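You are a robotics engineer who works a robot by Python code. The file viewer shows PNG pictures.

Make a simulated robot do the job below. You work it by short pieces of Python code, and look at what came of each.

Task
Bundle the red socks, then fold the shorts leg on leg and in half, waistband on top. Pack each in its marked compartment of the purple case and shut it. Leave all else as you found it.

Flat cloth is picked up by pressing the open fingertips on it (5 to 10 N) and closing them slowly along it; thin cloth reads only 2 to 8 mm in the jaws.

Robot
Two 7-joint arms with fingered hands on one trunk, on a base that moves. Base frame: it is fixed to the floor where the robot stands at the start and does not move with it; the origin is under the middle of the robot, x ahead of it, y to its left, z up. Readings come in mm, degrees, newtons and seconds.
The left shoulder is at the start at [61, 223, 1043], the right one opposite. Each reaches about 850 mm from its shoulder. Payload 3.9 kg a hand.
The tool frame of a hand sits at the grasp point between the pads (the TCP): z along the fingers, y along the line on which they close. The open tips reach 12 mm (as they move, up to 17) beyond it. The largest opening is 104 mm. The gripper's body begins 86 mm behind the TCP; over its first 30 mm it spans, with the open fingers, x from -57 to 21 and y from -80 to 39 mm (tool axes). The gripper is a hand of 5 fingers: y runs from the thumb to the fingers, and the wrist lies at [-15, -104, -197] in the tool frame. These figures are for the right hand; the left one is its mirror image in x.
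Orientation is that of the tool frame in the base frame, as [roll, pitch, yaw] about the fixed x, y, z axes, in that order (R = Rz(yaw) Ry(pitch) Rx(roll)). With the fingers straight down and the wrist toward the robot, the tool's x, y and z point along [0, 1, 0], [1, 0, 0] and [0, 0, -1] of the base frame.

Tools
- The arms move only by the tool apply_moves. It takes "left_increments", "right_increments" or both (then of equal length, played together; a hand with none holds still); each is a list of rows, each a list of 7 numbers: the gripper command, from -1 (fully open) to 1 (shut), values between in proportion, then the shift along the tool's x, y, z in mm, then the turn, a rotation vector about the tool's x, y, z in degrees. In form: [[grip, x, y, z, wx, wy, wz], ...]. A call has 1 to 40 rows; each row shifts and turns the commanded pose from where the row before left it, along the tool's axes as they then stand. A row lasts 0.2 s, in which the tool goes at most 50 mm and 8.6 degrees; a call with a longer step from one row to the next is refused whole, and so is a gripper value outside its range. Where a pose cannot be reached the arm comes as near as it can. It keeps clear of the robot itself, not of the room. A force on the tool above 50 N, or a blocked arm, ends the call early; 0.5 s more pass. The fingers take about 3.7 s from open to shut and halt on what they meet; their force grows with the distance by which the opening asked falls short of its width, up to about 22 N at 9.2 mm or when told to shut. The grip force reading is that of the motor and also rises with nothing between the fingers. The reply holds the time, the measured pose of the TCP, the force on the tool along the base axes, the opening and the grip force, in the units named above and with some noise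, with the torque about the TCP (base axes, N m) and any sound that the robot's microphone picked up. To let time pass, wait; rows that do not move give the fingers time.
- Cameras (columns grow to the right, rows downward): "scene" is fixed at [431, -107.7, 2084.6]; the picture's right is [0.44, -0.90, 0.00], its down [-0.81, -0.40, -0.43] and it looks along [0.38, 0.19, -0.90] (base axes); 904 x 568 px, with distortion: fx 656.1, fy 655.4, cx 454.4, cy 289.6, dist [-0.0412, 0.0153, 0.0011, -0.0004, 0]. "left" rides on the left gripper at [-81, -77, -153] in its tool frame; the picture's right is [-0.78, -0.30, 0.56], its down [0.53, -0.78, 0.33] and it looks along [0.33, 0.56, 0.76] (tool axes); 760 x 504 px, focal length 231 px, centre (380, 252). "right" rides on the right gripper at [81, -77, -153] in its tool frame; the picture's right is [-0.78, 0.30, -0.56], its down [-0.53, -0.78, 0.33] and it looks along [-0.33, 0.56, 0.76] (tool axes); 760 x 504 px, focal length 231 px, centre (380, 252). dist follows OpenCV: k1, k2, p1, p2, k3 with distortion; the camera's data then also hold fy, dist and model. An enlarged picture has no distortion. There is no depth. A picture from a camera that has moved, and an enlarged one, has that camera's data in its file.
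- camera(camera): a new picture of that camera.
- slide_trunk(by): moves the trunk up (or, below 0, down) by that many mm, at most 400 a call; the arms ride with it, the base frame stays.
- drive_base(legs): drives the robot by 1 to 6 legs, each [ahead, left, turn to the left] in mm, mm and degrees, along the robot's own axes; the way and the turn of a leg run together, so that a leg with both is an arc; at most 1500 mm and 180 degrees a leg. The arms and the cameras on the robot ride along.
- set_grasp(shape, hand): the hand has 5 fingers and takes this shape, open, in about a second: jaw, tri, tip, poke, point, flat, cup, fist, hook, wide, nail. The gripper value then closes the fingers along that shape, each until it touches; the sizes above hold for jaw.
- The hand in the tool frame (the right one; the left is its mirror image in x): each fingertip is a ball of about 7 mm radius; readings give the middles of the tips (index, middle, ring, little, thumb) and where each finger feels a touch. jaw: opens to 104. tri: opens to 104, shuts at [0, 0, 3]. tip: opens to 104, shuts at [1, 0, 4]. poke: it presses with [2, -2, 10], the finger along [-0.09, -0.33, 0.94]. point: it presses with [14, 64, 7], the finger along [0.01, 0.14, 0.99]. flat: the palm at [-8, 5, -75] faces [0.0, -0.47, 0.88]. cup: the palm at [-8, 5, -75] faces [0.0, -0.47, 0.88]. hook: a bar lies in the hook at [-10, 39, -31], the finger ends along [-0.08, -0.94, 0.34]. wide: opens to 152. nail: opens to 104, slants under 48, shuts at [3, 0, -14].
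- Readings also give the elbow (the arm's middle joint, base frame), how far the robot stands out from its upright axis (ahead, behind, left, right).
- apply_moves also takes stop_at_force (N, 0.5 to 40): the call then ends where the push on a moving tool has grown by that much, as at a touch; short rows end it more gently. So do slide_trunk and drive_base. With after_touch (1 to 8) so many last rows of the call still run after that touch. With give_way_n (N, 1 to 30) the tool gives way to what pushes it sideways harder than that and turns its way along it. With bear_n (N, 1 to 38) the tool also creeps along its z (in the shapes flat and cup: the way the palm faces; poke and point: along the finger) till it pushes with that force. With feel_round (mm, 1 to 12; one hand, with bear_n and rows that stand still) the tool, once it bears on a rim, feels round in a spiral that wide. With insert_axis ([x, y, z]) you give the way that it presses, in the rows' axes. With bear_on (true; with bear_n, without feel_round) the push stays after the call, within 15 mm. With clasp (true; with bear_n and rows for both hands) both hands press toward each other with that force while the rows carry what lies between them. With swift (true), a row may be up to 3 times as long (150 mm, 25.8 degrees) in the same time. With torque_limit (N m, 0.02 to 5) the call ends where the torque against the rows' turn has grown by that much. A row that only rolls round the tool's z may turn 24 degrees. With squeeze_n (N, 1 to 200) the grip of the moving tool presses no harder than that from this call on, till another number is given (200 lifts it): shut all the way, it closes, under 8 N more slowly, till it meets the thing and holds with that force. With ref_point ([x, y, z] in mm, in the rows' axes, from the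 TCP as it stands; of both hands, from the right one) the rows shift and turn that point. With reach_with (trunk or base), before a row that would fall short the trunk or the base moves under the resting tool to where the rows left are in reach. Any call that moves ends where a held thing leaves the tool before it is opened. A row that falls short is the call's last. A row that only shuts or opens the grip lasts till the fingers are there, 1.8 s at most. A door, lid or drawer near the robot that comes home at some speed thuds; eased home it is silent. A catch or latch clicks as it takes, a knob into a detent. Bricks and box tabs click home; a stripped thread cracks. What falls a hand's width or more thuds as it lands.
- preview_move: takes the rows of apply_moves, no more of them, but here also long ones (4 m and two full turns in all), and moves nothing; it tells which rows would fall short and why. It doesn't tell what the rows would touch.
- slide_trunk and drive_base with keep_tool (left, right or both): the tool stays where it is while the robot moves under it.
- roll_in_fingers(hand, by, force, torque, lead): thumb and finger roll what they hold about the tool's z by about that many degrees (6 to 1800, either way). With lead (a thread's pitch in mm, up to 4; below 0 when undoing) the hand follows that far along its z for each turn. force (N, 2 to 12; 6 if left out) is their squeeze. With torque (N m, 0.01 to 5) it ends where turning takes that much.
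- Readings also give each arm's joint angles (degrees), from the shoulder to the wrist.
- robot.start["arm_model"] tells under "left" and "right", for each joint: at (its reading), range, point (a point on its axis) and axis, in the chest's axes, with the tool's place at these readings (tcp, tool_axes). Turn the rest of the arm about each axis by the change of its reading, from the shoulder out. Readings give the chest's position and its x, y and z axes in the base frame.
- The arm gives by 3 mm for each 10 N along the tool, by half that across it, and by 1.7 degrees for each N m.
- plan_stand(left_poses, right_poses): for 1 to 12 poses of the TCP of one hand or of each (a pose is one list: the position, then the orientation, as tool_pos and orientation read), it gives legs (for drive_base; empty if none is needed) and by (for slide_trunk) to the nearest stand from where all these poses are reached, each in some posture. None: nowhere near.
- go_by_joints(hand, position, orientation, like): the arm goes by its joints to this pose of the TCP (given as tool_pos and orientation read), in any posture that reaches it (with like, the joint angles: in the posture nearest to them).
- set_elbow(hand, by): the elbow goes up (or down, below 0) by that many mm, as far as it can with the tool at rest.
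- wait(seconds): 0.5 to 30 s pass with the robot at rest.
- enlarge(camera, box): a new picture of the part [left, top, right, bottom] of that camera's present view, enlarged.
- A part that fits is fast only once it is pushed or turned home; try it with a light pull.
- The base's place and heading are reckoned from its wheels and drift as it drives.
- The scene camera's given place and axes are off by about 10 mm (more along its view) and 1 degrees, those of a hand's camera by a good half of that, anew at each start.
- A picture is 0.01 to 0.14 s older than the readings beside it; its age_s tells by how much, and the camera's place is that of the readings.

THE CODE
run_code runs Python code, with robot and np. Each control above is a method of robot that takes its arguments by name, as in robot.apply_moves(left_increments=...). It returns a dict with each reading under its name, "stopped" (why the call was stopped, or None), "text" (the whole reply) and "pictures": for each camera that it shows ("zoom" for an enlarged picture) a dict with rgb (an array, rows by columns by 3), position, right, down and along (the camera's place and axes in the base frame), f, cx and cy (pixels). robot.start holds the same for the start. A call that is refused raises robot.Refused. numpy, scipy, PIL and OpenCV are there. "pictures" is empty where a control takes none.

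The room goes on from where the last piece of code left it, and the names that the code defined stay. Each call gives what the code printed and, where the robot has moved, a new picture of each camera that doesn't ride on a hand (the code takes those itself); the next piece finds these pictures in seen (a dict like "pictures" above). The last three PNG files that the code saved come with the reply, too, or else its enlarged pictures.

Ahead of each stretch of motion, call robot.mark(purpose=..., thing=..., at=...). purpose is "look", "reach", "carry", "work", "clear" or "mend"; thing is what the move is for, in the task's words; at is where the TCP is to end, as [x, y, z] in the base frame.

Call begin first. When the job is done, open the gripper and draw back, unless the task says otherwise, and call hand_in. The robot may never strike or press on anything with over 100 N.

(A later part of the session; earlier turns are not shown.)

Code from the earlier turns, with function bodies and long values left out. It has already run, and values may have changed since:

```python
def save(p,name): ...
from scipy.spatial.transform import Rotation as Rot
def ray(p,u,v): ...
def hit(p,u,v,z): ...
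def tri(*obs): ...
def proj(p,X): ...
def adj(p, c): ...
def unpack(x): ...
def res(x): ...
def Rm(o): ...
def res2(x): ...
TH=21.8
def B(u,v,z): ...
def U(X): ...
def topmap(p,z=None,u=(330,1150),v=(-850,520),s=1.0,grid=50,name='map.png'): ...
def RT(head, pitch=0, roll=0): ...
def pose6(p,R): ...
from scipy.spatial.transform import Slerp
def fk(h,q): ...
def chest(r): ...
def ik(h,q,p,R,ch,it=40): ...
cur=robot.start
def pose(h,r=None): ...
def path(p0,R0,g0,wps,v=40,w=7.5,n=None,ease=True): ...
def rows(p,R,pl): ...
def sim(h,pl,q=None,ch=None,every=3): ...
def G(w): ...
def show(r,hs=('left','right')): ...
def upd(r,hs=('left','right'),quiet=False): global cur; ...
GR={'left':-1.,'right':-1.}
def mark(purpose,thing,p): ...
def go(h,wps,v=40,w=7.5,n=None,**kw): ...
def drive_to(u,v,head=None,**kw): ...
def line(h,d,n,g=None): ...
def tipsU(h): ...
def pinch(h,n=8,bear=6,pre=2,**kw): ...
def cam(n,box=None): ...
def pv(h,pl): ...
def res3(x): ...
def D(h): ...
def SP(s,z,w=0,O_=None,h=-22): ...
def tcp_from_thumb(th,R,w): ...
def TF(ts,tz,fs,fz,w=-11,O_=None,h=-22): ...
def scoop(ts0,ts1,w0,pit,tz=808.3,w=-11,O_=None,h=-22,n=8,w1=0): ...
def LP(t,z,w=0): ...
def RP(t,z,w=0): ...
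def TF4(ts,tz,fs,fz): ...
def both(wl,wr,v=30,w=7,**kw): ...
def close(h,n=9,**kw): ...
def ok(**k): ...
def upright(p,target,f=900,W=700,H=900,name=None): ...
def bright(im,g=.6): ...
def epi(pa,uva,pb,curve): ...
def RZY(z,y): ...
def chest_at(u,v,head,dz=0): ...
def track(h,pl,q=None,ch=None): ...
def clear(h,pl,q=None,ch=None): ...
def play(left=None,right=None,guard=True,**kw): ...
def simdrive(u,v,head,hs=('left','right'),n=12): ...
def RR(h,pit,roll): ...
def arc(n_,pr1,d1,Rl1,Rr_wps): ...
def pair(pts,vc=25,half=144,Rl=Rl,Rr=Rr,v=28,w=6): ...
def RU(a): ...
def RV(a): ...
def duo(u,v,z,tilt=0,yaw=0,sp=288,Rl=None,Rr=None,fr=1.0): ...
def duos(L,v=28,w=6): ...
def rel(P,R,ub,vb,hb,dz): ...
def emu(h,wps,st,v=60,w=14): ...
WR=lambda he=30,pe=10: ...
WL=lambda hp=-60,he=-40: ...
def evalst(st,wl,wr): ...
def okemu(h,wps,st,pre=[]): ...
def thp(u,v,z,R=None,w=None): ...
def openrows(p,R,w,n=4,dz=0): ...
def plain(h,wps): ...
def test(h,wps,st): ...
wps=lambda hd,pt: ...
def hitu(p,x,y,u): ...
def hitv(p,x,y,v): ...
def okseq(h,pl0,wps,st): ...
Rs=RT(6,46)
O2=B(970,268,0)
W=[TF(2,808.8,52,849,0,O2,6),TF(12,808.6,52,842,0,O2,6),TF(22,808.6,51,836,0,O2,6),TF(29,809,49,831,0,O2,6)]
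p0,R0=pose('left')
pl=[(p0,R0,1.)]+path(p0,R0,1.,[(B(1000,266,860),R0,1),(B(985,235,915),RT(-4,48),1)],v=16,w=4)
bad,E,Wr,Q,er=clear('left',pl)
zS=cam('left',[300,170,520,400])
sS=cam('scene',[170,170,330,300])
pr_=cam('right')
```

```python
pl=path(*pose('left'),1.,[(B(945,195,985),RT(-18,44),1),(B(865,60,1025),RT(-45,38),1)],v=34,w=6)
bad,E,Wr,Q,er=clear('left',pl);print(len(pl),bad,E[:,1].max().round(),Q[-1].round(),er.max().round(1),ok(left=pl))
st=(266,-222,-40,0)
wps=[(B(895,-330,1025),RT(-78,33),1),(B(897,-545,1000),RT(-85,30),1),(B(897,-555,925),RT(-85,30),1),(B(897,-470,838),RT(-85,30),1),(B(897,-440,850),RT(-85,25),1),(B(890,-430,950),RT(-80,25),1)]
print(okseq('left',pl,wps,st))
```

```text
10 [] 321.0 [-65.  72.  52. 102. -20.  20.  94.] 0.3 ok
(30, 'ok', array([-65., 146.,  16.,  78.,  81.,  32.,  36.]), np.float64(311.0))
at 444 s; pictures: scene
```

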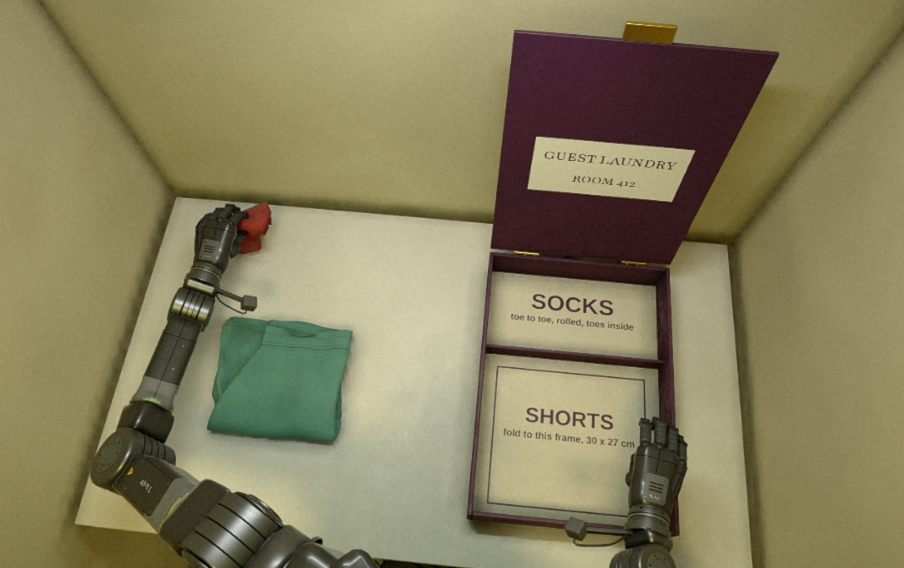

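```python
for nm,w1,w2 in [('a',[(B(950,170,990),RT(-15,44),1),(B(905,40,1005),RT(-30,42),1)],[(B(897,-330,1010),RT(-62,36),1)]),
              ('b',[(B(945,170,985),RT(-10,46),1),(B(900,0,1005),RT(-25,46),1)],[(B(895,-350,1010),RT(-58,40),1)]),
              ('c',[(B(945,150,985),RT(-10,44),1),(B(895,-60,1005),RT(-30,42),1)],[(B(895,-400,1010),RT(-62,36),1)])]:
    pl=path(*pose('left'),1.,w1,v=34,w=6)
    wps=w2+[(B(897,-545,995),RT(-82,30),1),(B(897,-555,925),RT(-84,30),1),(B(897,-470,838),RT(-84,30),1),(B(897,-440,850),RT(-84,25),1),(B(890,-430,950),RT(-80,25),1)]
    W=[(*rel(p,R,*st),g) for p,R,g in wps]
    full=pl+path(*pl[-1],W,v=49,w=8.4,ease=False)
    E,Wr,Q,er=track('left',full)
    print(nm,ok(left=full)[:80],er.max().round());print(Q[::3].round())
```

```text
a ok 0.0
[[-15.  54.  18.  72.  32.   6.  25.]
 [-33.  63.  28.  89.  37.  -0.  31.]
 [-40.  66.  30.  99.  38.  -1.  32.]
 [-36.  67.  25. 105.  37.  -4.  32.]
 [ -3.  74.  -8. 107.  39.  -9.  33.]
 [ 42.  67. -51. 100.  61. -15.  11.]
 [ 60.  46. -63.  78.  87. -22. -20.]
 [ 61.  30. -56.  55. 105. -33. -51.]
 [ 51.  25. -46.  43. 115. -37. -78.]
 [ 46.  41. -51.  62. 111. -34. -62.]]
b ok 0.0
[[-15.  53.  19.  73.  31.   6.  24.]
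 [-26.  53.  30.  92.  33.  -7.  25.]
 [-27.  52.  29. 104.  32. -11.  25.]
 [-20.  50.  20. 111.  29. -17.  24.]
 [ -7.  54.   5. 111.  31. -20.  24.]
 [ 23.  57. -26. 103.  44. -21.  17.]
 [ 54.  44. -53.  80.  76. -24. -14.]
 [ 59.  28. -51.  54. 100. -36. -50.]
 [ 49.  24. -41.  43. 110. -38. -77.]
 [ 44.  39. -46.  62. 106. -36. -61.]]
c ok 0.0
[[-15.  53.  19.  73.  31.   5.  24.]
 [-23.  52.  28.  94.  32. -11.  24.]
 [-23.  52.  26. 105.  32. -17.  25.]
 [-14.  52.  15. 112.  29. -23.  25.]
 [ -1.  54.   0. 112.  31. -26.  24.]
 [ 29.  53. -29. 100.  48. -27.  12.]
 [ 55.  38. -49.  73.  81. -30. -24.]
 [ 56.  23. -43.  47. 100. -38. -60.]
 [ 44.  26. -35.  45. 109. -40. -79.]
 [ 43.  42. -44.  70.  98. -36. -50.]]
at 444 s; pictures: scene
```

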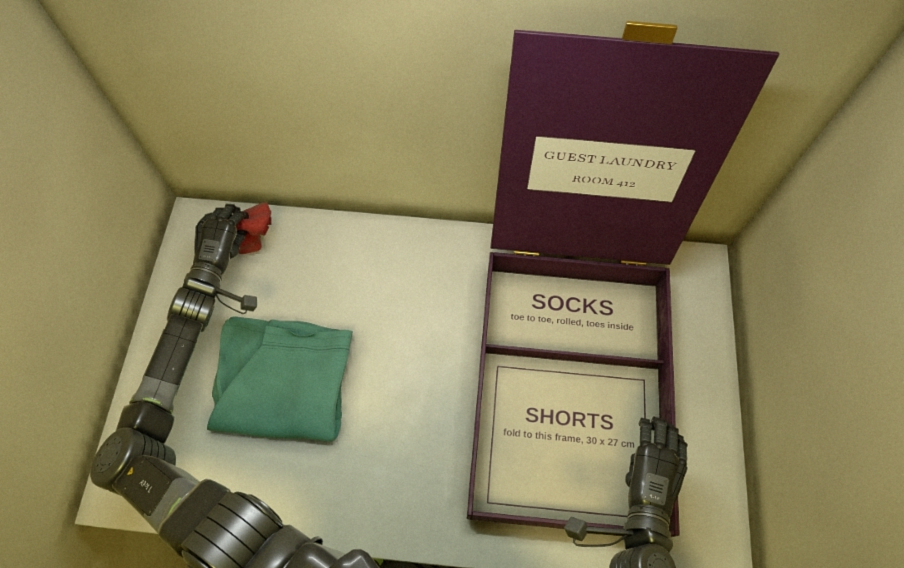

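```python
pl=path(*pose('left'),1.,[(B(940,170,990),RT(-10,46),1),(B(880,0,1015),RT(-25,46),1)],v=36,w=6)
r=play(left=pl)
r=drive_to(*st[:3])
pl=path(*pose('left'),1.,[(B(893,-350,1018),RT(-58,40),1),(B(897,-545,985),RT(-82,32),1)],v=34,w=6)
bad,E,Wr,Q,er=clear('left',pl);print(len(pl),bad,E[-1].round(),Q[-1].round(),er.max().round(1),ok(left=pl))
r=play(left=pl)
pr_=cam('right'); save(pr_,'r.png')
zS=cam('left',[280,170,560,450]); save(zS,'zS.png')
sS=cam('scene',[470,220,700,390]); save(sS,'sS.png')
```

```text
t 446.6 stopped None base [ 264.  -185.6] -27.5 chest z 1234.3
left tcp [ 879.    -0.2 1013.8] z [0.65, -0.3, -0.69] y [0.63, -0.3, 0.72] F [ 1.6 -1.3 -3. ] w 13.4 gf 21.5 elb [ 432.  254. 1030.] q [-23.  48.  23. 117.  28. -20.  24.]
  > left joints allow a turn about the tool's z of: [40.0, -330.0]
  > stops so far: 1
t 448.0 stopped None base [ 264.6 -224.1] -40.0 chest z 1234.3
left tcp [ 907.2 -172.9 1013.7] z [0.57, -0.43, -0.69] y [0.55, -0.42, 0.72] F [ 0.9 -1.3 -3.4] w 13.4 gf 22.0 elb [ 526.  170. 1030.] q [-23.  48.  23. 117.  28. -20.  24.]
right tcp [ 519.9 -649.2 1010.5] z [0.56, -0.24, -0.79] y [0.73, -0.31, 0.61] F [-0.3  0.4  0.3] w 46.7 gf 0.1 elb [  40. -680. 1080.] q [ 32.  58. -52. 131.  -5. -49.  68.]
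  > stops so far: 1
14 [] [ 710. -105. 1093.] [ 59.  31. -51.  59. 100. -34. -48.] 0.1 ok
t 452.2 stopped None base [ 264.6 -224.3] -40.0 chest z 1234.4
left tcp [ 896.6 -546.   984. ] z [0.08, -0.52, -0.85] y [0.12, -0.84, 0.53] F [-0.7 -1.1 -1.2] w 11.5 gf 22.1 elb [ 708. -105. 1086.] q [ 57.  31. -47.  60.  96. -35. -46.]
  > left joints allow a turn about the tool's z of: [40.0, 0.0]
  > stops so far: 1
at 453 s; pictures: scene, r.png, zS.png, sS.png
```

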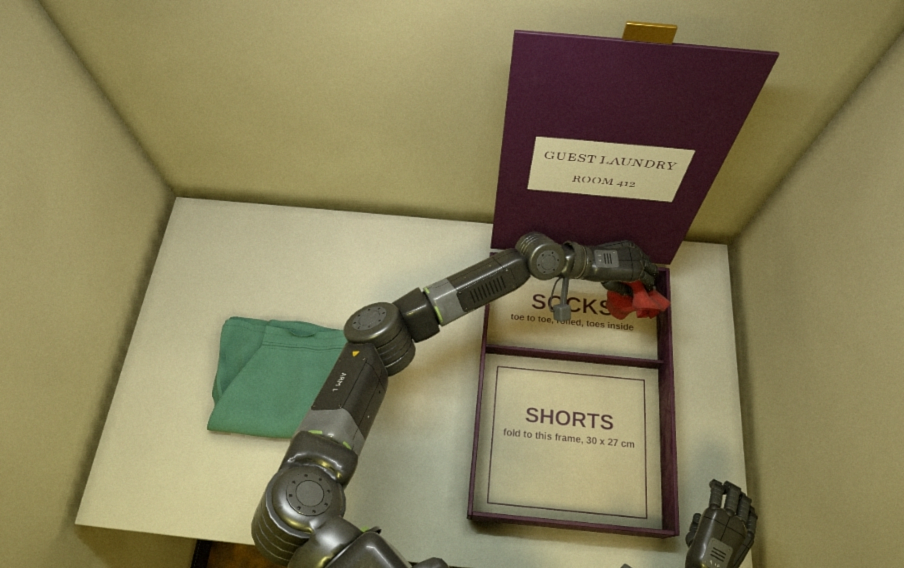

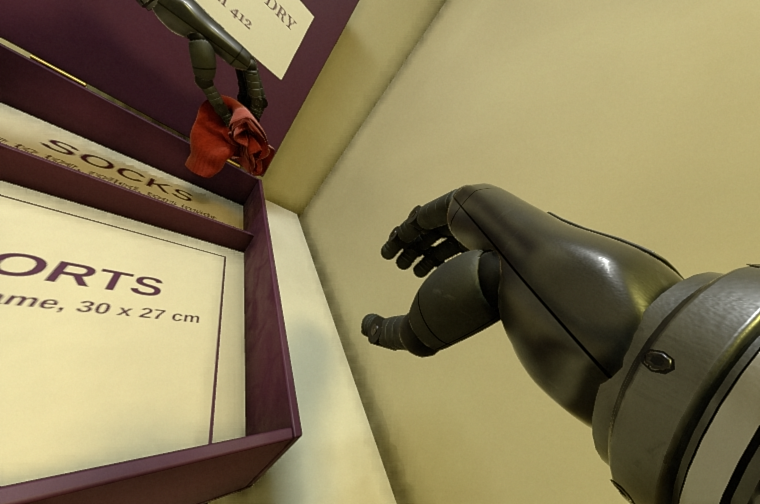

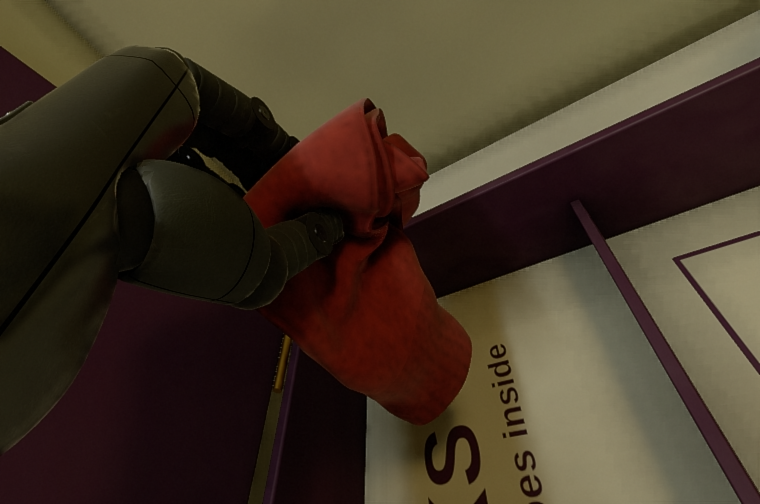

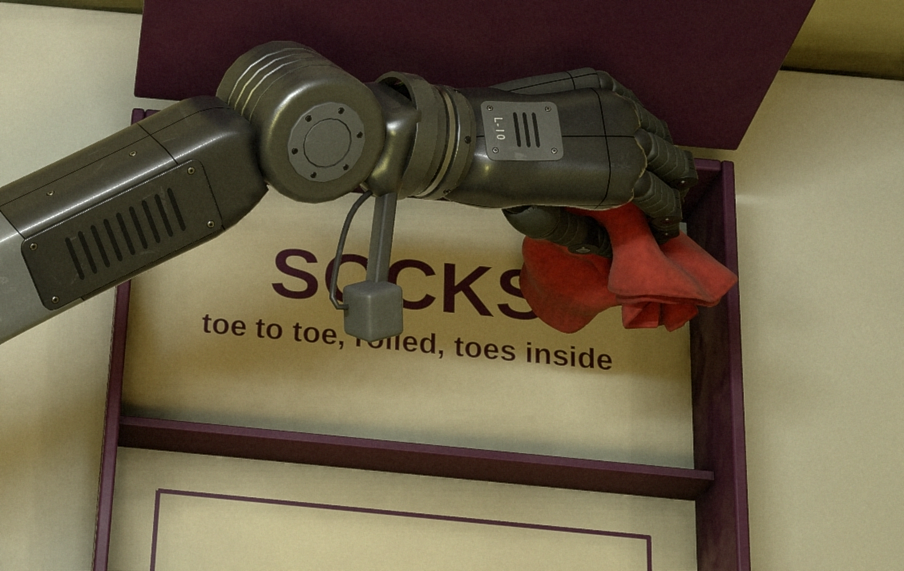

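```python
zR=cam('right',[150,70,310,200]); save(zR,'zR.png')
print(proj(zR,np.array([B(*t) for t in tipsU('left')])).round())
```

```text
[[444. 232.]
 [426. 215.]
 [408. 197.]
 [403. 157.]
 [375. 222.]]
at 454 s; pictures: zR.png
```

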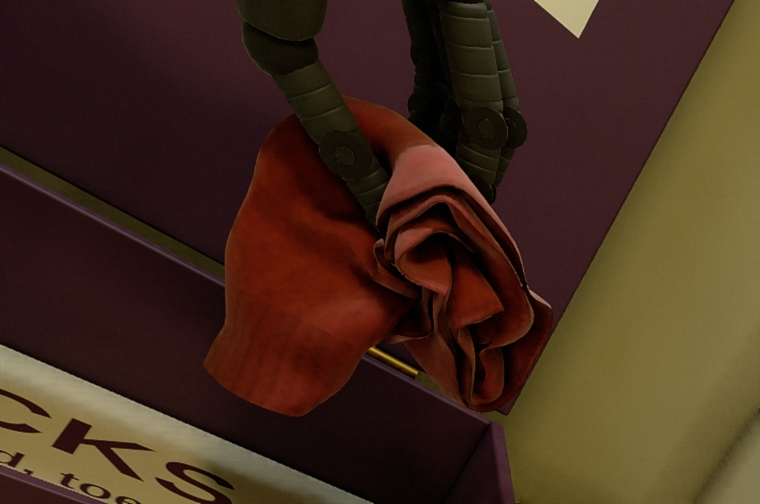

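```python
pl=path(*pose('left'),1.,[(B(899,-560,935),RT(-82,42),1),(B(899,-556,907),RT(-82,44),1),(B(898,-520,897),RT(-82,43),1),(B(897,-485,886),RT(-82,40),1)],v=14,w=4)
bad,E,Wr,Q,er=clear('left',pl);print(len(pl),bad,Wr[:,2].min().round(),Wr[-1].round(),E[-1].round(),Q[-1].round(),er.max().round(1),ok(left=pl))
r=play(left=pl)
zR=cam('right',[80,70,280,230]); save(zR,'zR.png')
zS=cam('left',[280,170,560,450]); save(zS,'zS.png')
sS=cam('scene',[470,220,700,390]); save(sS,'sS.png')
```

```text
13 [] 970.0 [ 883. -278.  970.] [ 661.  -77. 1015.] [ 39.  28. -29.  55. 115. -38. -82.] 0.3 ok
t 456.8 stopped None base [ 264.6 -224.3] -40.0 chest z 1234.6
left tcp [ 897.1 -484.5  886.6] z [0.09, -0.64, -0.76] y [0.1, -0.76, 0.64] F [-0.5 -1.5 -1.6] w 11.2 gf 21.5 elb [ 661.  -76. 1015.] q [ 38.  28. -28.  56. 114. -38. -82.]
  > left joints allow a turn about the tool's z of: [40.0, -20.0]
  > stops so far: 1
at 457 s; pictures: scene, zR.png, zS.png, sS.png
```

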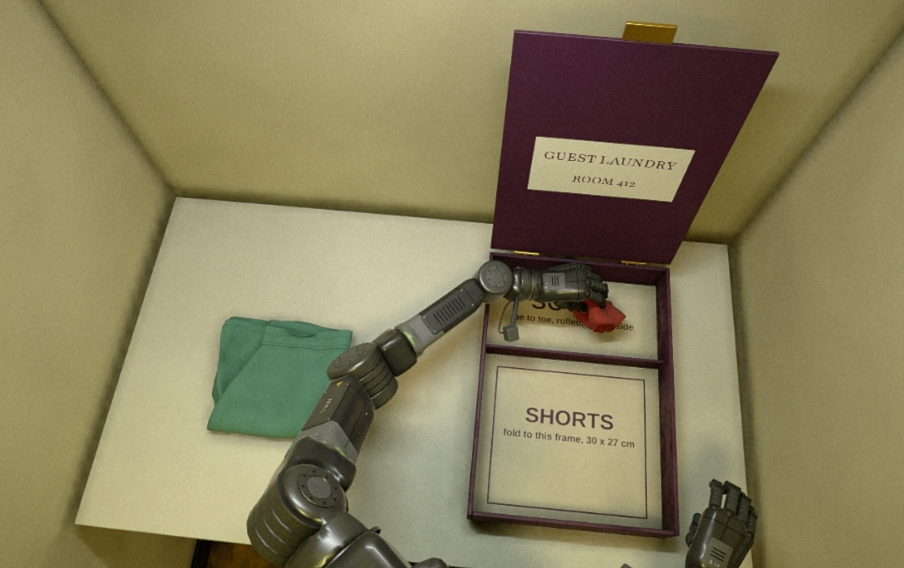

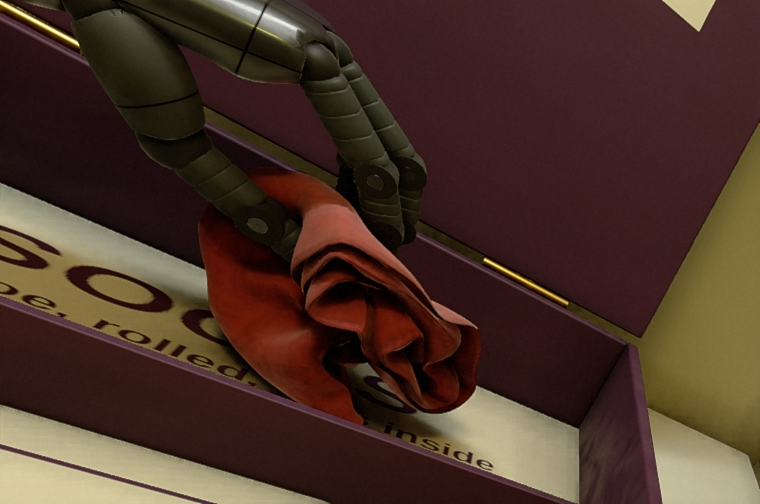

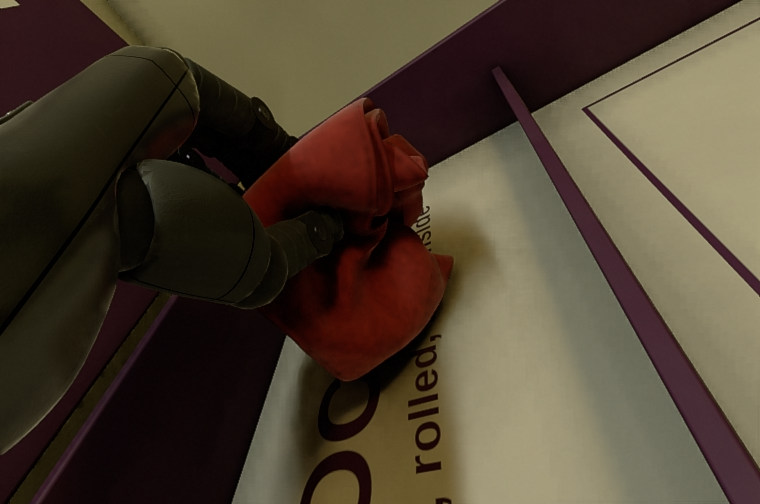

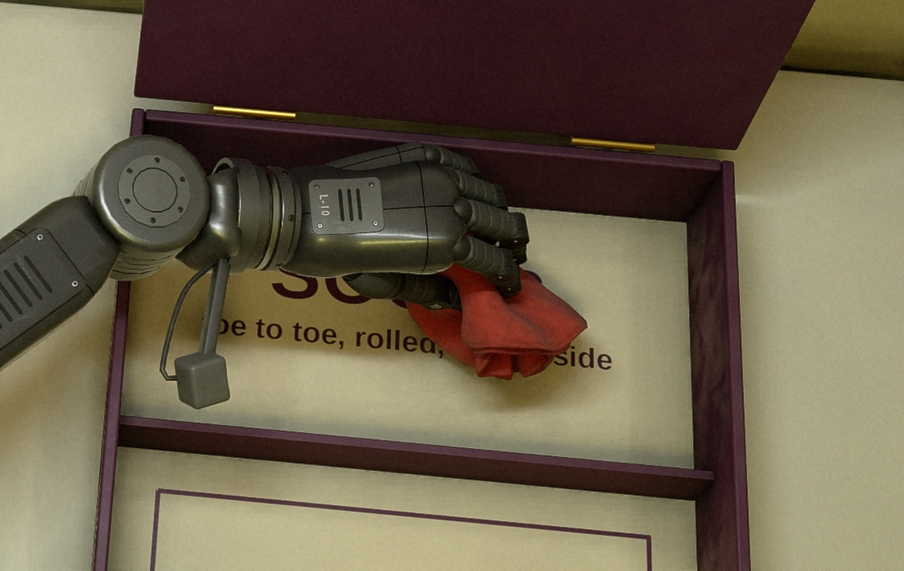

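```python
pl=path(*pose('left'),1.,[(B(899,-468,866),RT(-82,35),1),(B(901,-458,840),RT(-82,27),1)],v=12,w=4)
bad,E,Wr,Q,er=clear('left',pl);print(len(pl),bad,Wr[:,2].min().round(),Wr[-1].round(),E[-1].round(),Q[-1].round(),er.max().round(1),ok(left=pl))
r=play(left=pl)
zR=cam('right',[80,70,280,230]); save(zR,'zR.png')
zS=cam('left',[280,170,560,450]); save(zS,'zS.png')
sS=cam('scene',[470,220,700,390]); save(sS,'sS.png')
```

```text
7 [] 968.0 [ 890. -275.  968.] [ 675.  -71. 1031.] [ 42.  31. -38.  53. 106. -38. -70.] 0.3 ok
t 459.3 stopped None base [ 264.6 -224.3] -40.0 chest z 1234.6
left tcp [ 901.1 -457.9  840.5] z [0.06, -0.45, -0.89] y [0.13, -0.88, 0.45] F [-0.6 -1.2  0.6] w 10.9 gf 22.0 elb [ 674.  -70. 1031.] q [ 42.  31. -38.  53. 104. -38. -69.]
  > left joints allow a turn about the tool's z of: [30.0, -10.0]
  > stops so far: 1
at 459 s; pictures: scene, zR.png, zS.png, sS.png
```

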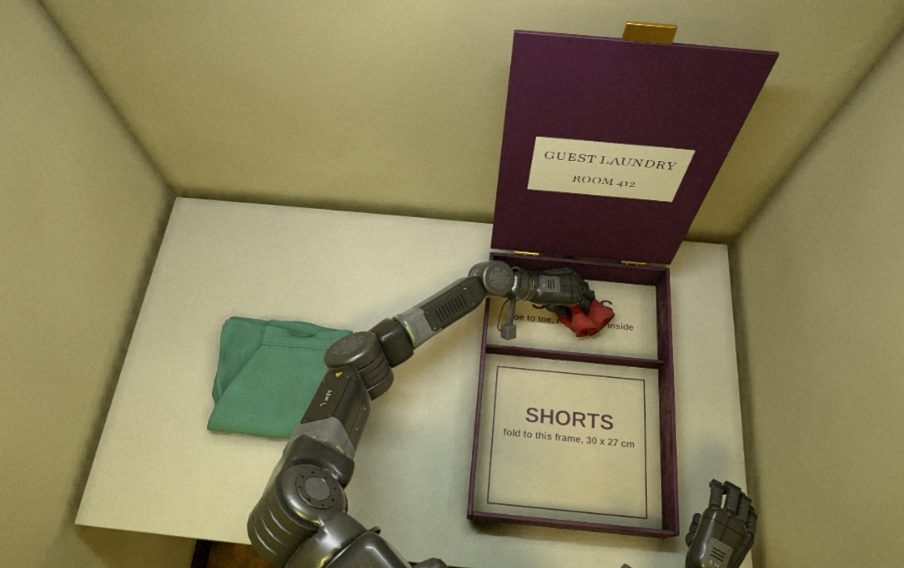

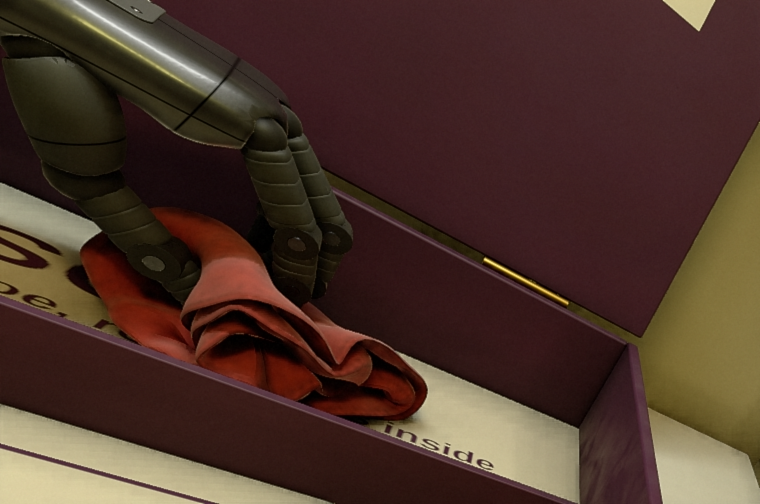

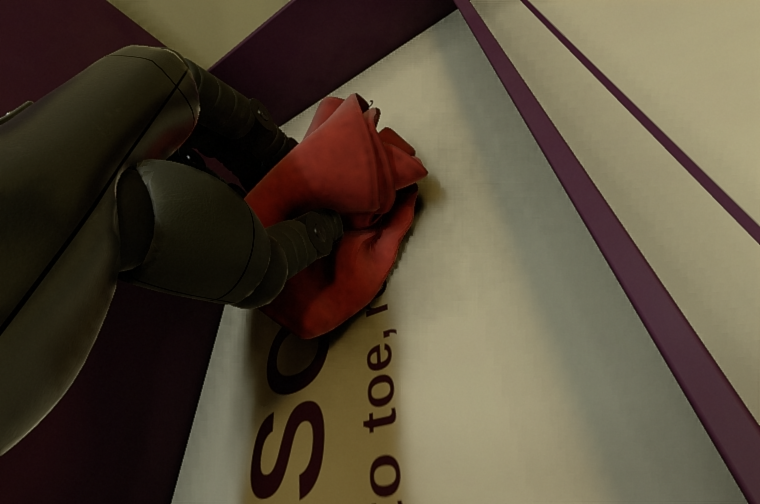

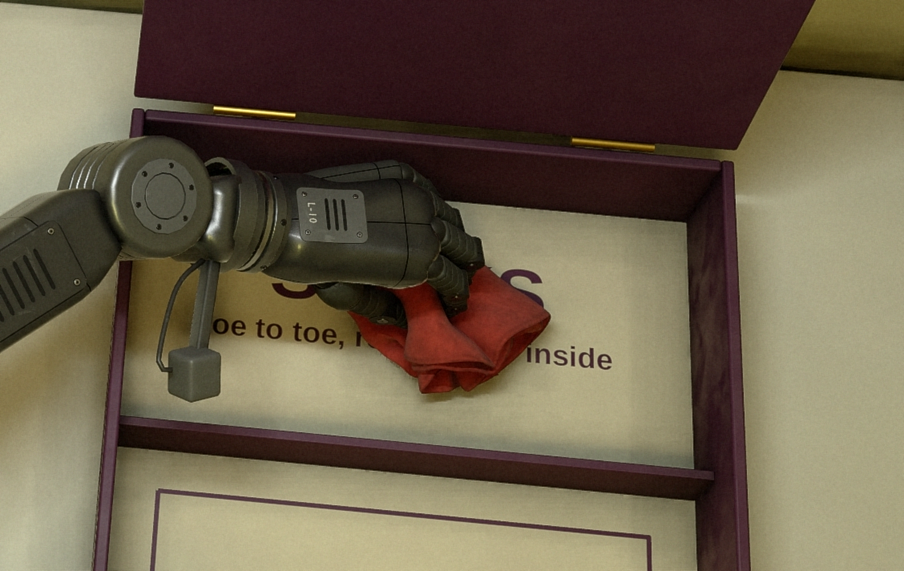

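```python
p0,R0=pose('left')
pl=[(p0+(B(0,3,10))*(i+1)/6,R0,G(8)+(G(38)-G(8))*(i+1)/6) for i in range(6)]
pl+=path(*pl[-1],[(B(899,-440,872),RT(-82,28),G(50)),(B(893,-425,915),RT(-78,28),G(56)),(B(870,-340,990),RT(-58,32),G(64))],v=20,w=6)
bad,E,Wr,Q,er=clear('left',pl);print(len(pl),bad,Wr[:,2].min().round(),Q[-1].round(),er.max().round(1),ok(left=pl))
mark('clear','red socks',pl[-1][0])
r=play(left=pl)
zR=cam('right',[80,70,280,230]); save(zR,'zR.png')
zS=cam('left'); save(zS,'zS.png')
sS=cam('scene',[470,220,700,390]); save(sS,'sS.png')
```

```text
18 [] 971.0 [ 20.  61. -27. 109.  41. -28.  24.] 0.3 ok
t 463.6 stopped None base [ 264.6 -224.3] -40.0 chest z 1234.2
left tcp [ 870.9 -339.4  989.7] z [0.28, -0.45, -0.85] y [0.45, -0.72, 0.53] F [ 0.  -1.1 -1.5] w 62.7 gf 0.0 elb [ 655.  108. 1084.] q [ 20.  61. -26. 109.  41. -28.  24.]
  > left joints allow a turn about the tool's z of: [10.0, -160.0]
  > stops so far: 1
at 464 s; pictures: scene, zR.png, zS.png, sS.png
```

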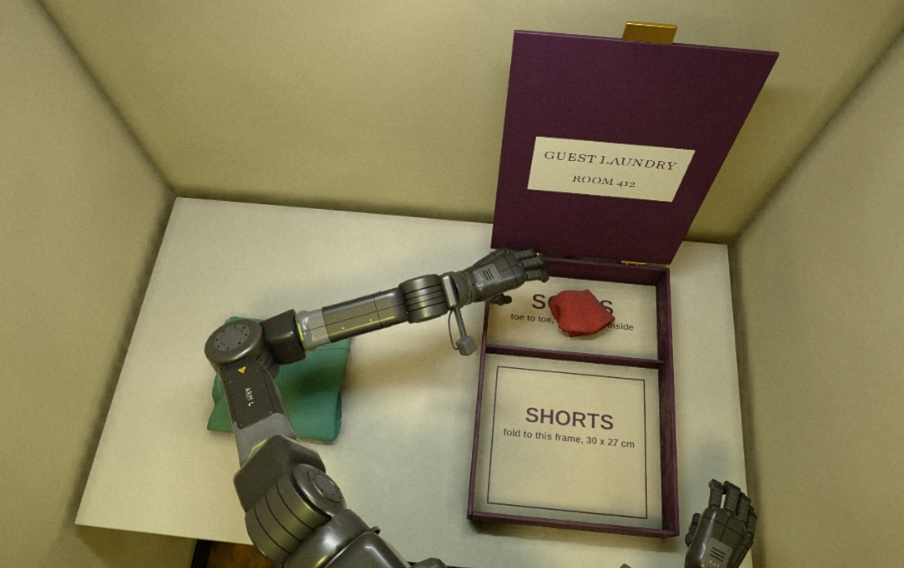

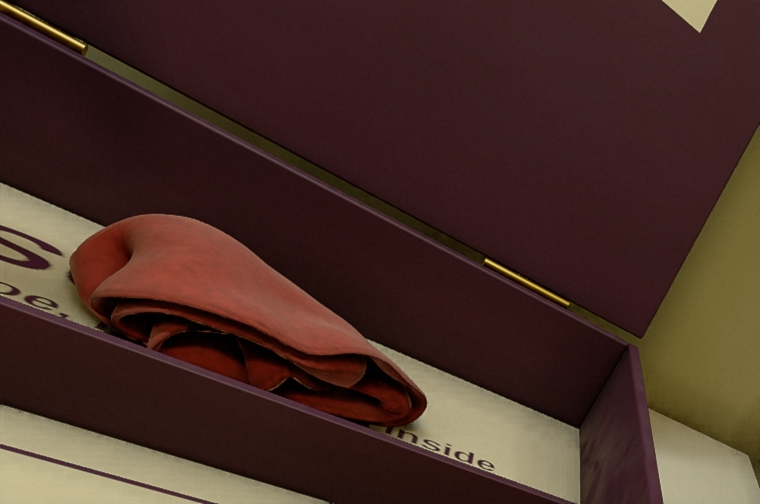

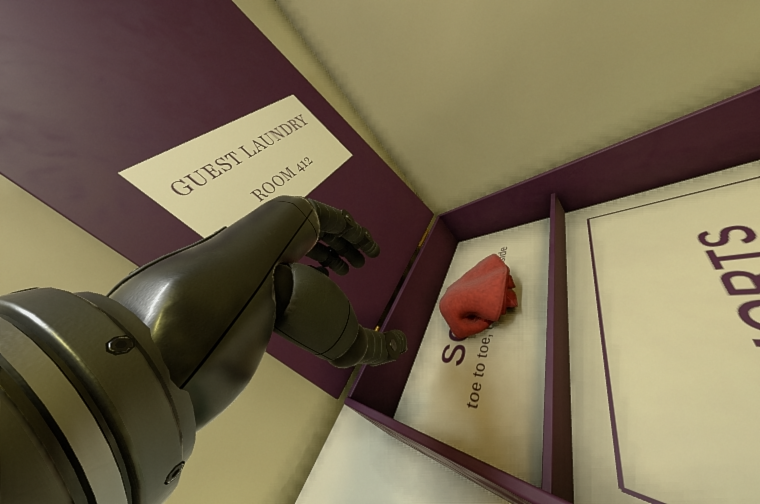

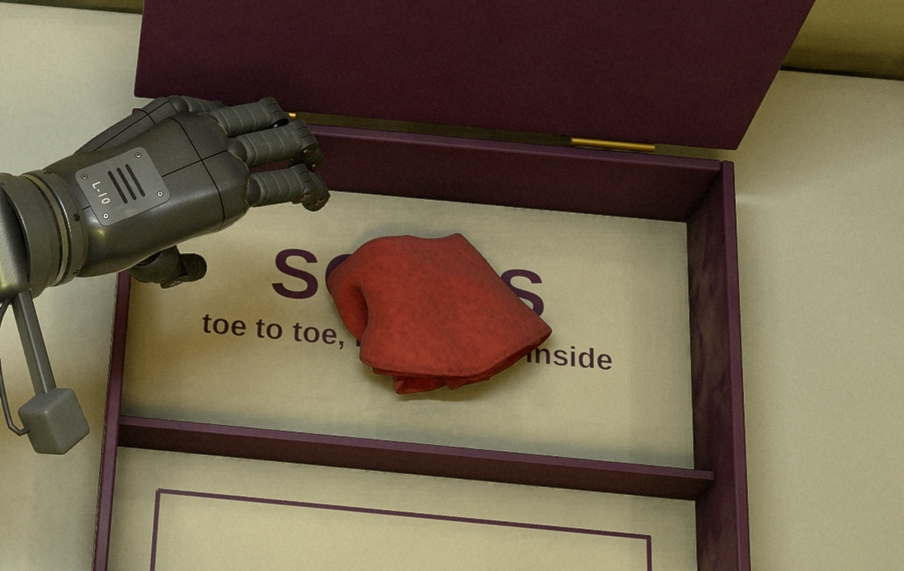

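```python
X,e=tri((zR,150,214),(sS,400,262)); print('roll top',U(X).round(),e.round())
def seqs(hl=-18,hr=18):
    S=[(590,107,875,42),(622,107,823,35),(700,107,960,30),(735,90,1100,25),(700,-190,1135,22),(715,-478,1120,25),(735,-478,1015,28),(640,-478,950,20),(556,-478,852,5),(540,-478,960,10)]
    L=[(B(u,v+85,z),RT(hl,p),0) for u,v,z,p in S];R_=[(B(u,v-85,z),RT(hr,p),0) for u,v,z,p in S]
    return L,R_
def test2(h,wps,st):
    W=[(*rel(p,R,*st),g) for p,R,g in wps]
    seq=[(*pose(h),0)]+W;pl=[]
    for (pa,Ra,_),(pb,Rb,g) in zip(seq,seq[1:]):
        n=int(np.ceil(max(np.linalg.norm(pb-pa)/62,np.degrees(Rot.from_matrix(Ra.T@Rb).magnitude())/12,1)))
        S=Slerp([0,1],Rot.from_matrix([Ra,Rb]))
        pl+=[(pa+(pb-pa)*f,S(f).as_matrix(),GR[h]) for f in np.linspace(0,1,n+1)[1:]]
    E,Wr,Q,er=track(h,pl)
    x,y,a=cur['robot x, y, heading'];M=RV(st[2]+TH-a)
    back=lambda P:np.array([U(B(st[0],st[1],st[3])+M@(B(*p)-[x,y,0])) for p in P])
    E=back(E)
    return len(pl),ok(**{h:pl[:40]})[:110],'elbv',int(E[:,1].min()),int(E[:,1].max()),'elbz',int(E[:,2].min()),'er',int(er.max()),Q.min(0).round().astype(int).tolist(),Q.max(0).round().astype(int).tolist()
L,R_=seqs()
for st in [(135,-195,0,0),(170,-195,0,0),(110,-195,0,0)]:
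    print(st);print(' L',test2('left',L,st));print(' R',test2('right',R_,st))
```

```text
roll top [ 908. -440.  872.] [16. 16.]
(135, -195, 0, 0)
 L (29, 'row 22, 23, 24, 25, 26, 27, 28, 29 (row 22: the arm would meet the other arm; short by 7.0 mm and 0.0 degrees;', 'elbv', -80, 335, 'elbz', 1067, 'er', 436, [-16, -16, -146, 66, 28, -70, 25], [169, 73, -11, 116, 68, 12, 107])
 R (33, 'ok', 'elbv', -679, -299, 'elbz', 946, 'er', 0, [-9, -19, -73, 62, -51, -86, -19], [64, 52, 16, 129, 60, -50, 81])
(170, -195, 0, 0)
 L (29, 'row 22, 23, 24, 25, 26, 27, 28, 29 (row 22: the arm would meet the other arm; short by 3.0 mm and 0.0 degrees;', 'elbv', -45, 345, 'elbz', 1067, 'er', 0, [-28, -9, -103, 75, 17, -90, 9], [93, 79, -1, 116, 82, 13, 91])
 R (33, 'ok', 'elbv', -646, -299, 'elbz', 938, 'er', 0, [-13, -19, -76, 69, -53, -93, -20], [59, 47, 26, 130, 59, -54, 79])
(110, -195, 0, 0)
 L (29, 'row 23, 24, 25, 26, 27, 28, 29 (row 23: the arm would meet the other arm; short by 50.0 mm and 4.0 degrees; an', 'elbv', -106, 327, 'elbz', 1069, 'er', 148, [-7, -22, -146, 58, -2, -58, 23], [137, 69, -19, 106, 59, 12, 118])
 R (33, 'ok', 'elbv', -696, -296, 'elbz', 952, 'er', 0, [-3, -19, -72, 57, -50, -82, -20], [67, 58, 8, 128, 62, -47, 82])
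at 464 s; pictures: scene
```

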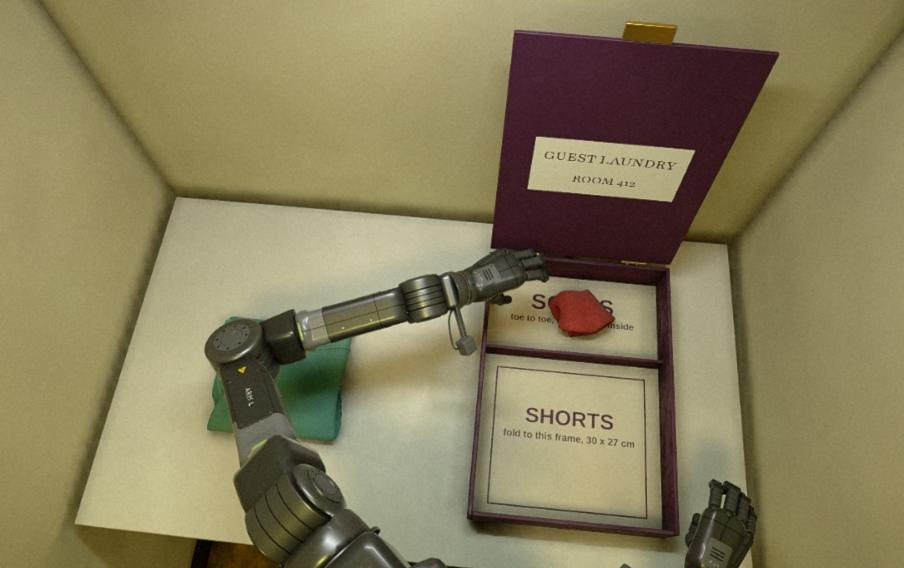

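```python
def emu2(L,R_,st,step=62):
    sl=[(*pose('left'),0)]+[(*rel(p,R,*st),g) for p,R,g in L];sr=[(*pose('right'),0)]+[(*rel(p,R,*st),g) for p,R,g in R_]
    A=[];Bq=[]
    for i in range(len(L)):
        n=max(int(np.ceil(max(np.linalg.norm(s[i+1][0]-s[i][0])/step,np.degrees(Rot.from_matrix(s[i][1].T@s[i+1][1]).magnitude())/12,1))) for s in (sl,sr))
        for s,o,h in((sl,A,'left'),(sr,Bq,'right')):
            S=Slerp([0,1],Rot.from_matrix([s[i][1],s[i+1][1]]))
            o+=[(s[i][0]+(s[i+1][0]-s[i][0])*f,S(f).as_matrix(),GR[h]) for f in np.linspace(0,1,n+1)[1:]]
    return len(A),ok(left=A[:40],right=Bq[:40])
st=(172,-195,0,0)
for hl in (18,22): print(hl,emu2(*seqs(-hl,hl),st))
```

```text
18 (33, 'ok')
22 (33, 'ok')
at 464 s; pictures: scene
```

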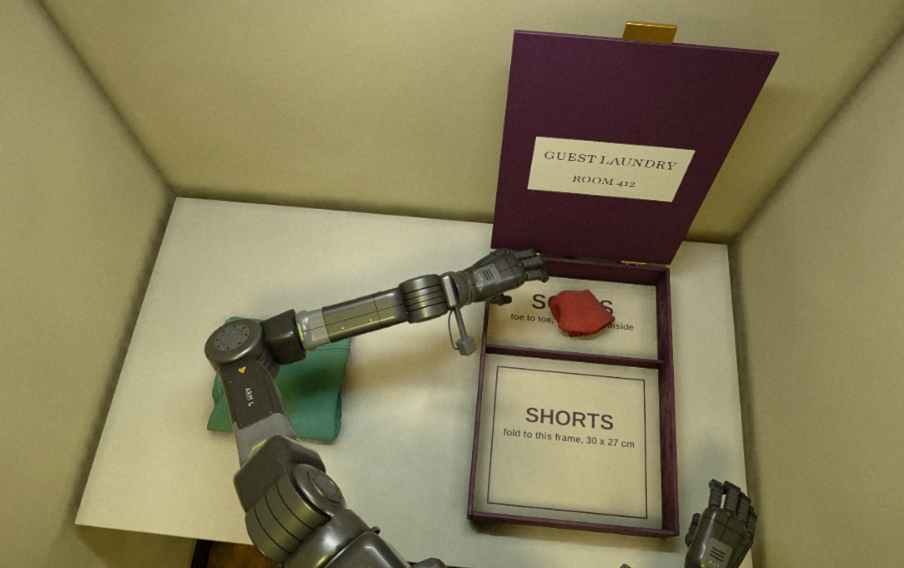

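```python
mark('reach','shorts',B(595,200,842))
r=drive_to(172,-195,0)
RLs=lambda p:RT(-16,p); RRs=lambda p:RT(16,p)
wl=[thp(575,190,900,RLs(38),70),thp(568,205,814,RLs(42),72)]
wr=[(B(600,-150,975),RT(14,40),G(62)),thp(568,0,875,RRs(41),70),thp(568,10,814,RRs(42),72)]
a,b=both(wl,wr,v=40,w=7); print(len(a),ok(left=a,right=b))
for h,pl in(('left',a),('right',b)):
    bad,E,Wr,Q,er=clear(h,pl); print(h,bad,'tcp',U(pl[-1][0]).round(),'elb',E[-1].round(),'maxv',E[:,1].max().round(),'wr',Wr[-1].round(),Q[-1].round(),er.max().round(1))
r=play(left=a,right=b)
print(tipsU('left'),tipsU('right'))
pl_=cam('left'); save(pl_,'l.png')
pr_=cam('right'); save(pr_,'r.png')
pz=cam('scene',[160,280,420,500]); topmap(pz,z=812,u=(500,880),v=(-100,330),s=1.8)
```

```text
t 466.0 stopped None base [ 171.5 -192.7] -1.8 chest z 1234.1
left tcp [719.3  88.8 989.5] z [0.5, -0.19, -0.85] y [0.8, -0.29, 0.53] F [ 0.8 -0.7 -1.5] w 62.7 gf 0.0 elb [ 274.  307. 1084.] q [ 20.  61. -26. 109.  41. -28.  24.]
right tcp [ 635.8 -372.7 1009.4] z [0.59, 0.16, -0.79] y [0.77, 0.2, 0.61] F [-0.5 -0.4  0.3] w 46.7 gf 0.1 elb [ 275. -691. 1080.] q [ 32.  58. -52. 131.  -5. -50.  68.]
  > stops so far: 1
14 ok
left [] tcp [598. 197. 846.] elb [ 128.  296. 1054.] maxv 335.0 wr [400. 269. 922.] [-27.  54.  -0.  98.  21.  14.  28.] 0.3
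right [] tcp [598.  18. 846.] elb [ 326. -346.  951.] maxv -346.0 wr [400. -54. 922.] [ 27. -10. -81.  74. -54. -61.  86.] 0.0
t 470.0 stopped None base [ 171.4 -192.7] -1.8 chest z 1233.8
left tcp [598.3 195.7 845.7] z [0.65, -0.18, -0.74] y [0.71, -0.2, 0.67] F [ 1.2 -0.8 -2.2] w 70.7 gf 0.1 elb [ 128.  294. 1054.] q [-27.  54.  -0.  98.  22.  14.  26.]
right tcp [598.5  18.5 844.9] z [0.65, 0.18, -0.74] y [0.71, 0.2, 0.67] F [-0.4 -0.   0.4] w 71.0 gf 0.0 elb [ 359. -352.  970.] q [ 35.  -9. -90.  74. -46. -68.  92.]
  > left joints allow a turn about the tool's z of: [240.0, -70.0]
  > right joints allow a turn about the tool's z of: [0.0, -110.0]
  > stops so far: 1
[[629.8 180.7 871. ]
 [635.1 196.5 872.1]
 [637.2 213.  873.4]
 [633.  230.7 884.9]
 [569.2 204.5 813.5]] [[628.4  34.  870.3]
 [634.5  17.6 870.5]
 [636.5  -0.4 874.4]
 [633.6 -16.1 884.6]
 [569.7  10.4 813.8]]
at 470 s; pictures: scene, l.png, r.png, map.png
```

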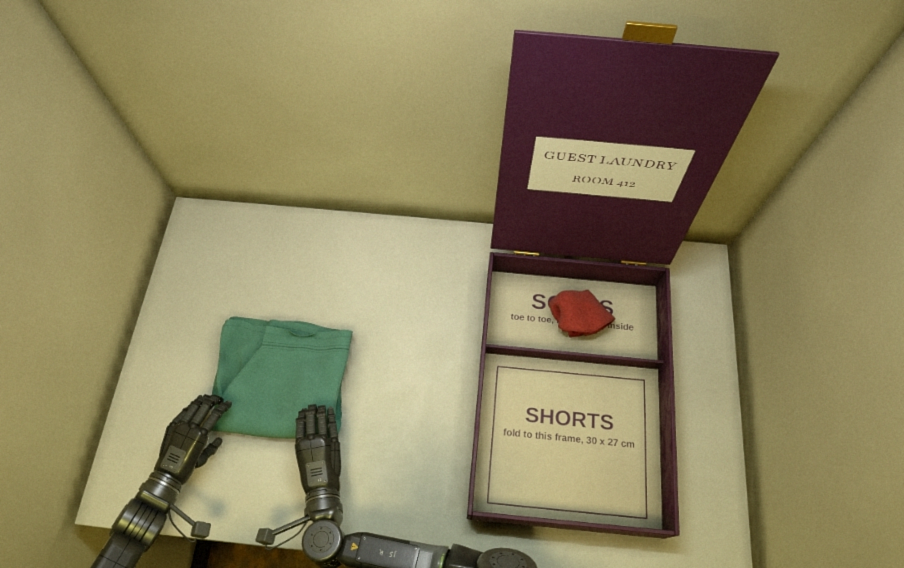

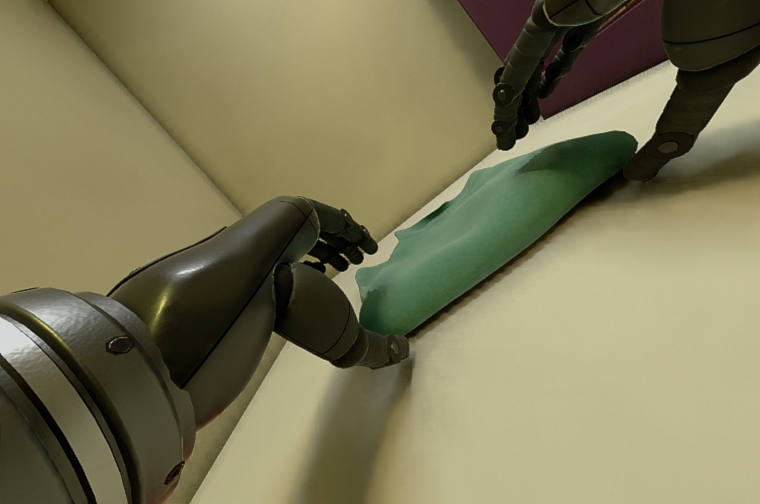

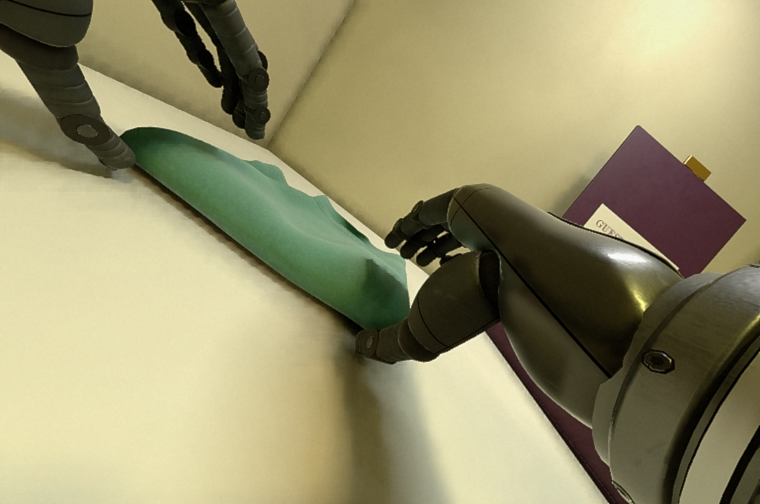

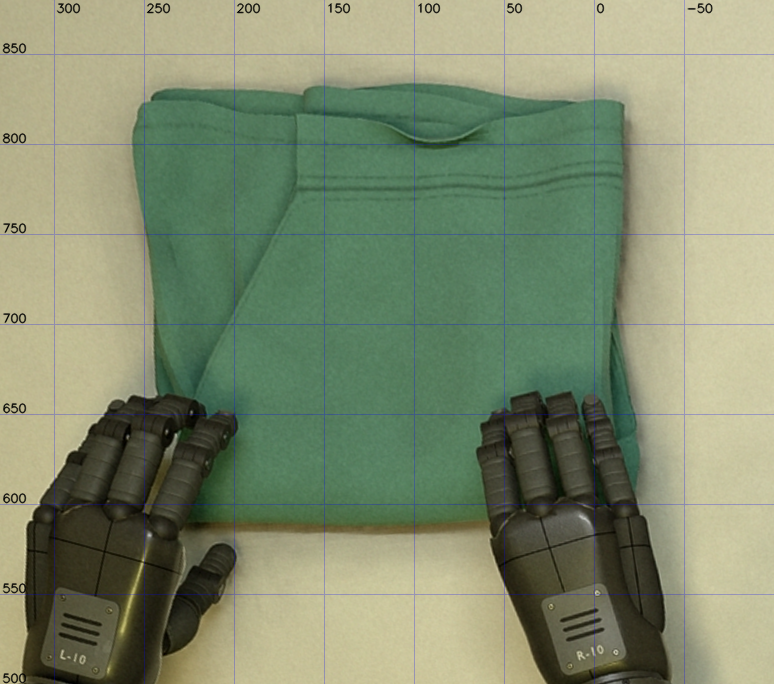

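```python
for q in [(600,132),(540,147),(470,190),(410,255)]: print('L top',[hitu(pl_,*q,u).round().tolist() for u in (610,630)])
for q in [(580,205),(500,268),(440,312)]: print('L bottom',[hitu(pl_,*q,u).round().tolist() for u in (595,605)])
for q in [(150,128),(210,145),(290,200)]: print('R top',[hitu(pr_,*q,u).round().tolist() for u in (610,630)])
print(U(pl_['position']).round(),U(pr_['position']).round())
zL=cam('left',[340,100,660,380]); save(zL,'zL.png')
```

```text
L top [[610.0, -14.0, 839.0], [630.0, -33.0, 832.0]]
L top [[610.0, 31.0, 860.0], [630.0, 16.0, 854.0]]
L top [[610.0, 94.0, 867.0], [630.0, 86.0, 863.0]]
L top [[610.0, 163.0, 855.0], [630.0, 162.0, 850.0]]
L bottom [[595.0, 38.0, 808.0], [605.0, 31.0, 802.0]]
L bottom [[595.0, 114.0, 806.0], [605.0, 111.0, 800.0]]
L bottom [[595.0, 172.0, 807.0], [605.0, 172.0, 801.0]]
R top [[610.0, 234.0, 835.0], [630.0, 254.0, 828.0]]
R top [[610.0, 189.0, 853.0], [630.0, 205.0, 848.0]]
R top [[610.0, 117.0, 857.0], [630.0, 125.0, 852.0]]
[426. 168. 908.] [431.  50. 903.]
at 470 s; pictures: zL.png
```

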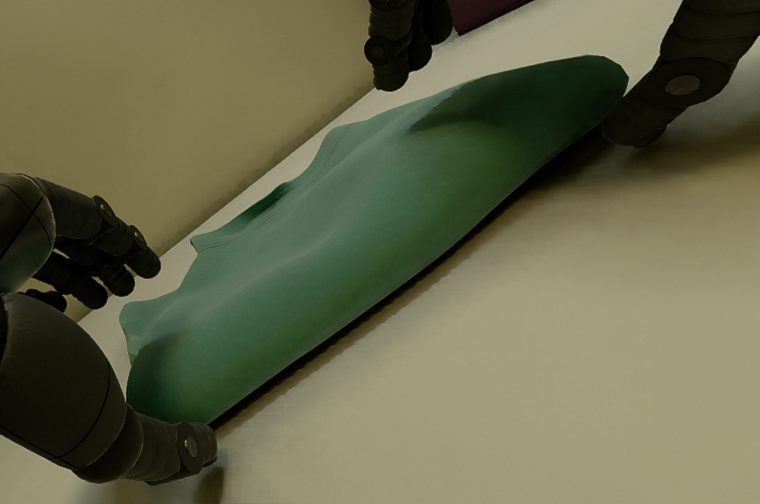

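```python
OL=B(569.5,204.5,0);OR=B(569.5,10.4,0)
K=[(10,809.5,72,855),(17,808.6,71,834),(30,808.6,71,831),(42,808.6,70,830),(51,809,69,828)]
wl=[TF(*k,0,OL,-16) for k in K];wr=[TF(*k,0,OR,16) for k in K]
a=path(*pose('left'),GR['left'],wl,v=9,w=4,n=17,ease=False);b=path(*pose('right'),GR['right'],wr,v=9,w=4,n=17,ease=False)
print([round(x[2],2) for x in a])
print(len(a),ok(left=a,right=b))
for h,pl in(('left',a),('right',b)):
    bad,E,Wr,Q,er=clear(h,pl); print(h,bad,'tcp',U(pl[-1][0]).round(),'elb',E[-1].round(),'wr',Wr[-1].round(),Q[-1].round(),er.max().round(1))
r=play(left=a,right=b)
print(tipsU('left'),tipsU('right'))
zL=cam('left',[300,60,700,380]); save(zL,'zL.png')
zR=cam('right',[60,60,460,380]); save(zR,'zR.png')
pz=cam('scene',[160,280,420,500]); topmap(pz,z=812,u=(500,880),v=(-100,330),s=1.8)
```

```text
[-0.31, -0.24, -0.17, -0.1, -0.03, 0.04, 0.11, 0.22, 0.35, 0.43, 0.49, 0.55, 0.61, 0.65, 0.7, 0.74, 0.79]
17 ok
left [] tcp [625. 189. 821.] elb [ 154.  278. 1020.] wr [422. 262. 881.] [-17.  49.  -9.  88.  20.  21.  25.] 0.2
right [] tcp [625.  26. 821.] elb [ 357. -328.  976.] wr [422. -48. 881.] [ 35. -13. -92.  60. -54. -63. 104.] 0.0
t 474.0 stopped None base [ 171.4 -192.7] -1.8 chest z 1234.1
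left tcp [624.3 188.7 821.1] z [0.7, -0.2, -0.69] y [0.66, -0.19, 0.73] F [ 0.7 -0.6 -1.4] w 14.4 gf 9.7 elb [ 155.  276. 1023.] q [-17.  50.  -9.  88.  20.  21.  25.]
right tcp [624.4  26.6 821.9] z [0.7, 0.2, -0.69] y [0.66, 0.2, 0.72] F [-1.5 -0.5  1.9] w 15.4 gf 12.0 elb [ 362. -331.  978.] q [ 36. -13. -93.  60. -52. -63. 104.]
  > left joints allow a turn about the tool's z of: [240.0, -60.0]
  > right joints allow a turn about the tool's z of: [0.0, -110.0]
  > stops so far: 1
[[634.9 179.2 827.7]
 [639.4 196.3 829.2]
 [640.  212.2 828.4]
 [636.5 229.7 837.5]
 [620.3 189.2 816.2]] [[635.9  36.5 829.6]
 [638.9  19.8 830.5]
 [641.6   3.1 829.7]
 [636.3 -15.  839. ]
 [620.   27.2 817.5]]
at 474 s; pictures: scene, zL.png, zR.png, map.png
```

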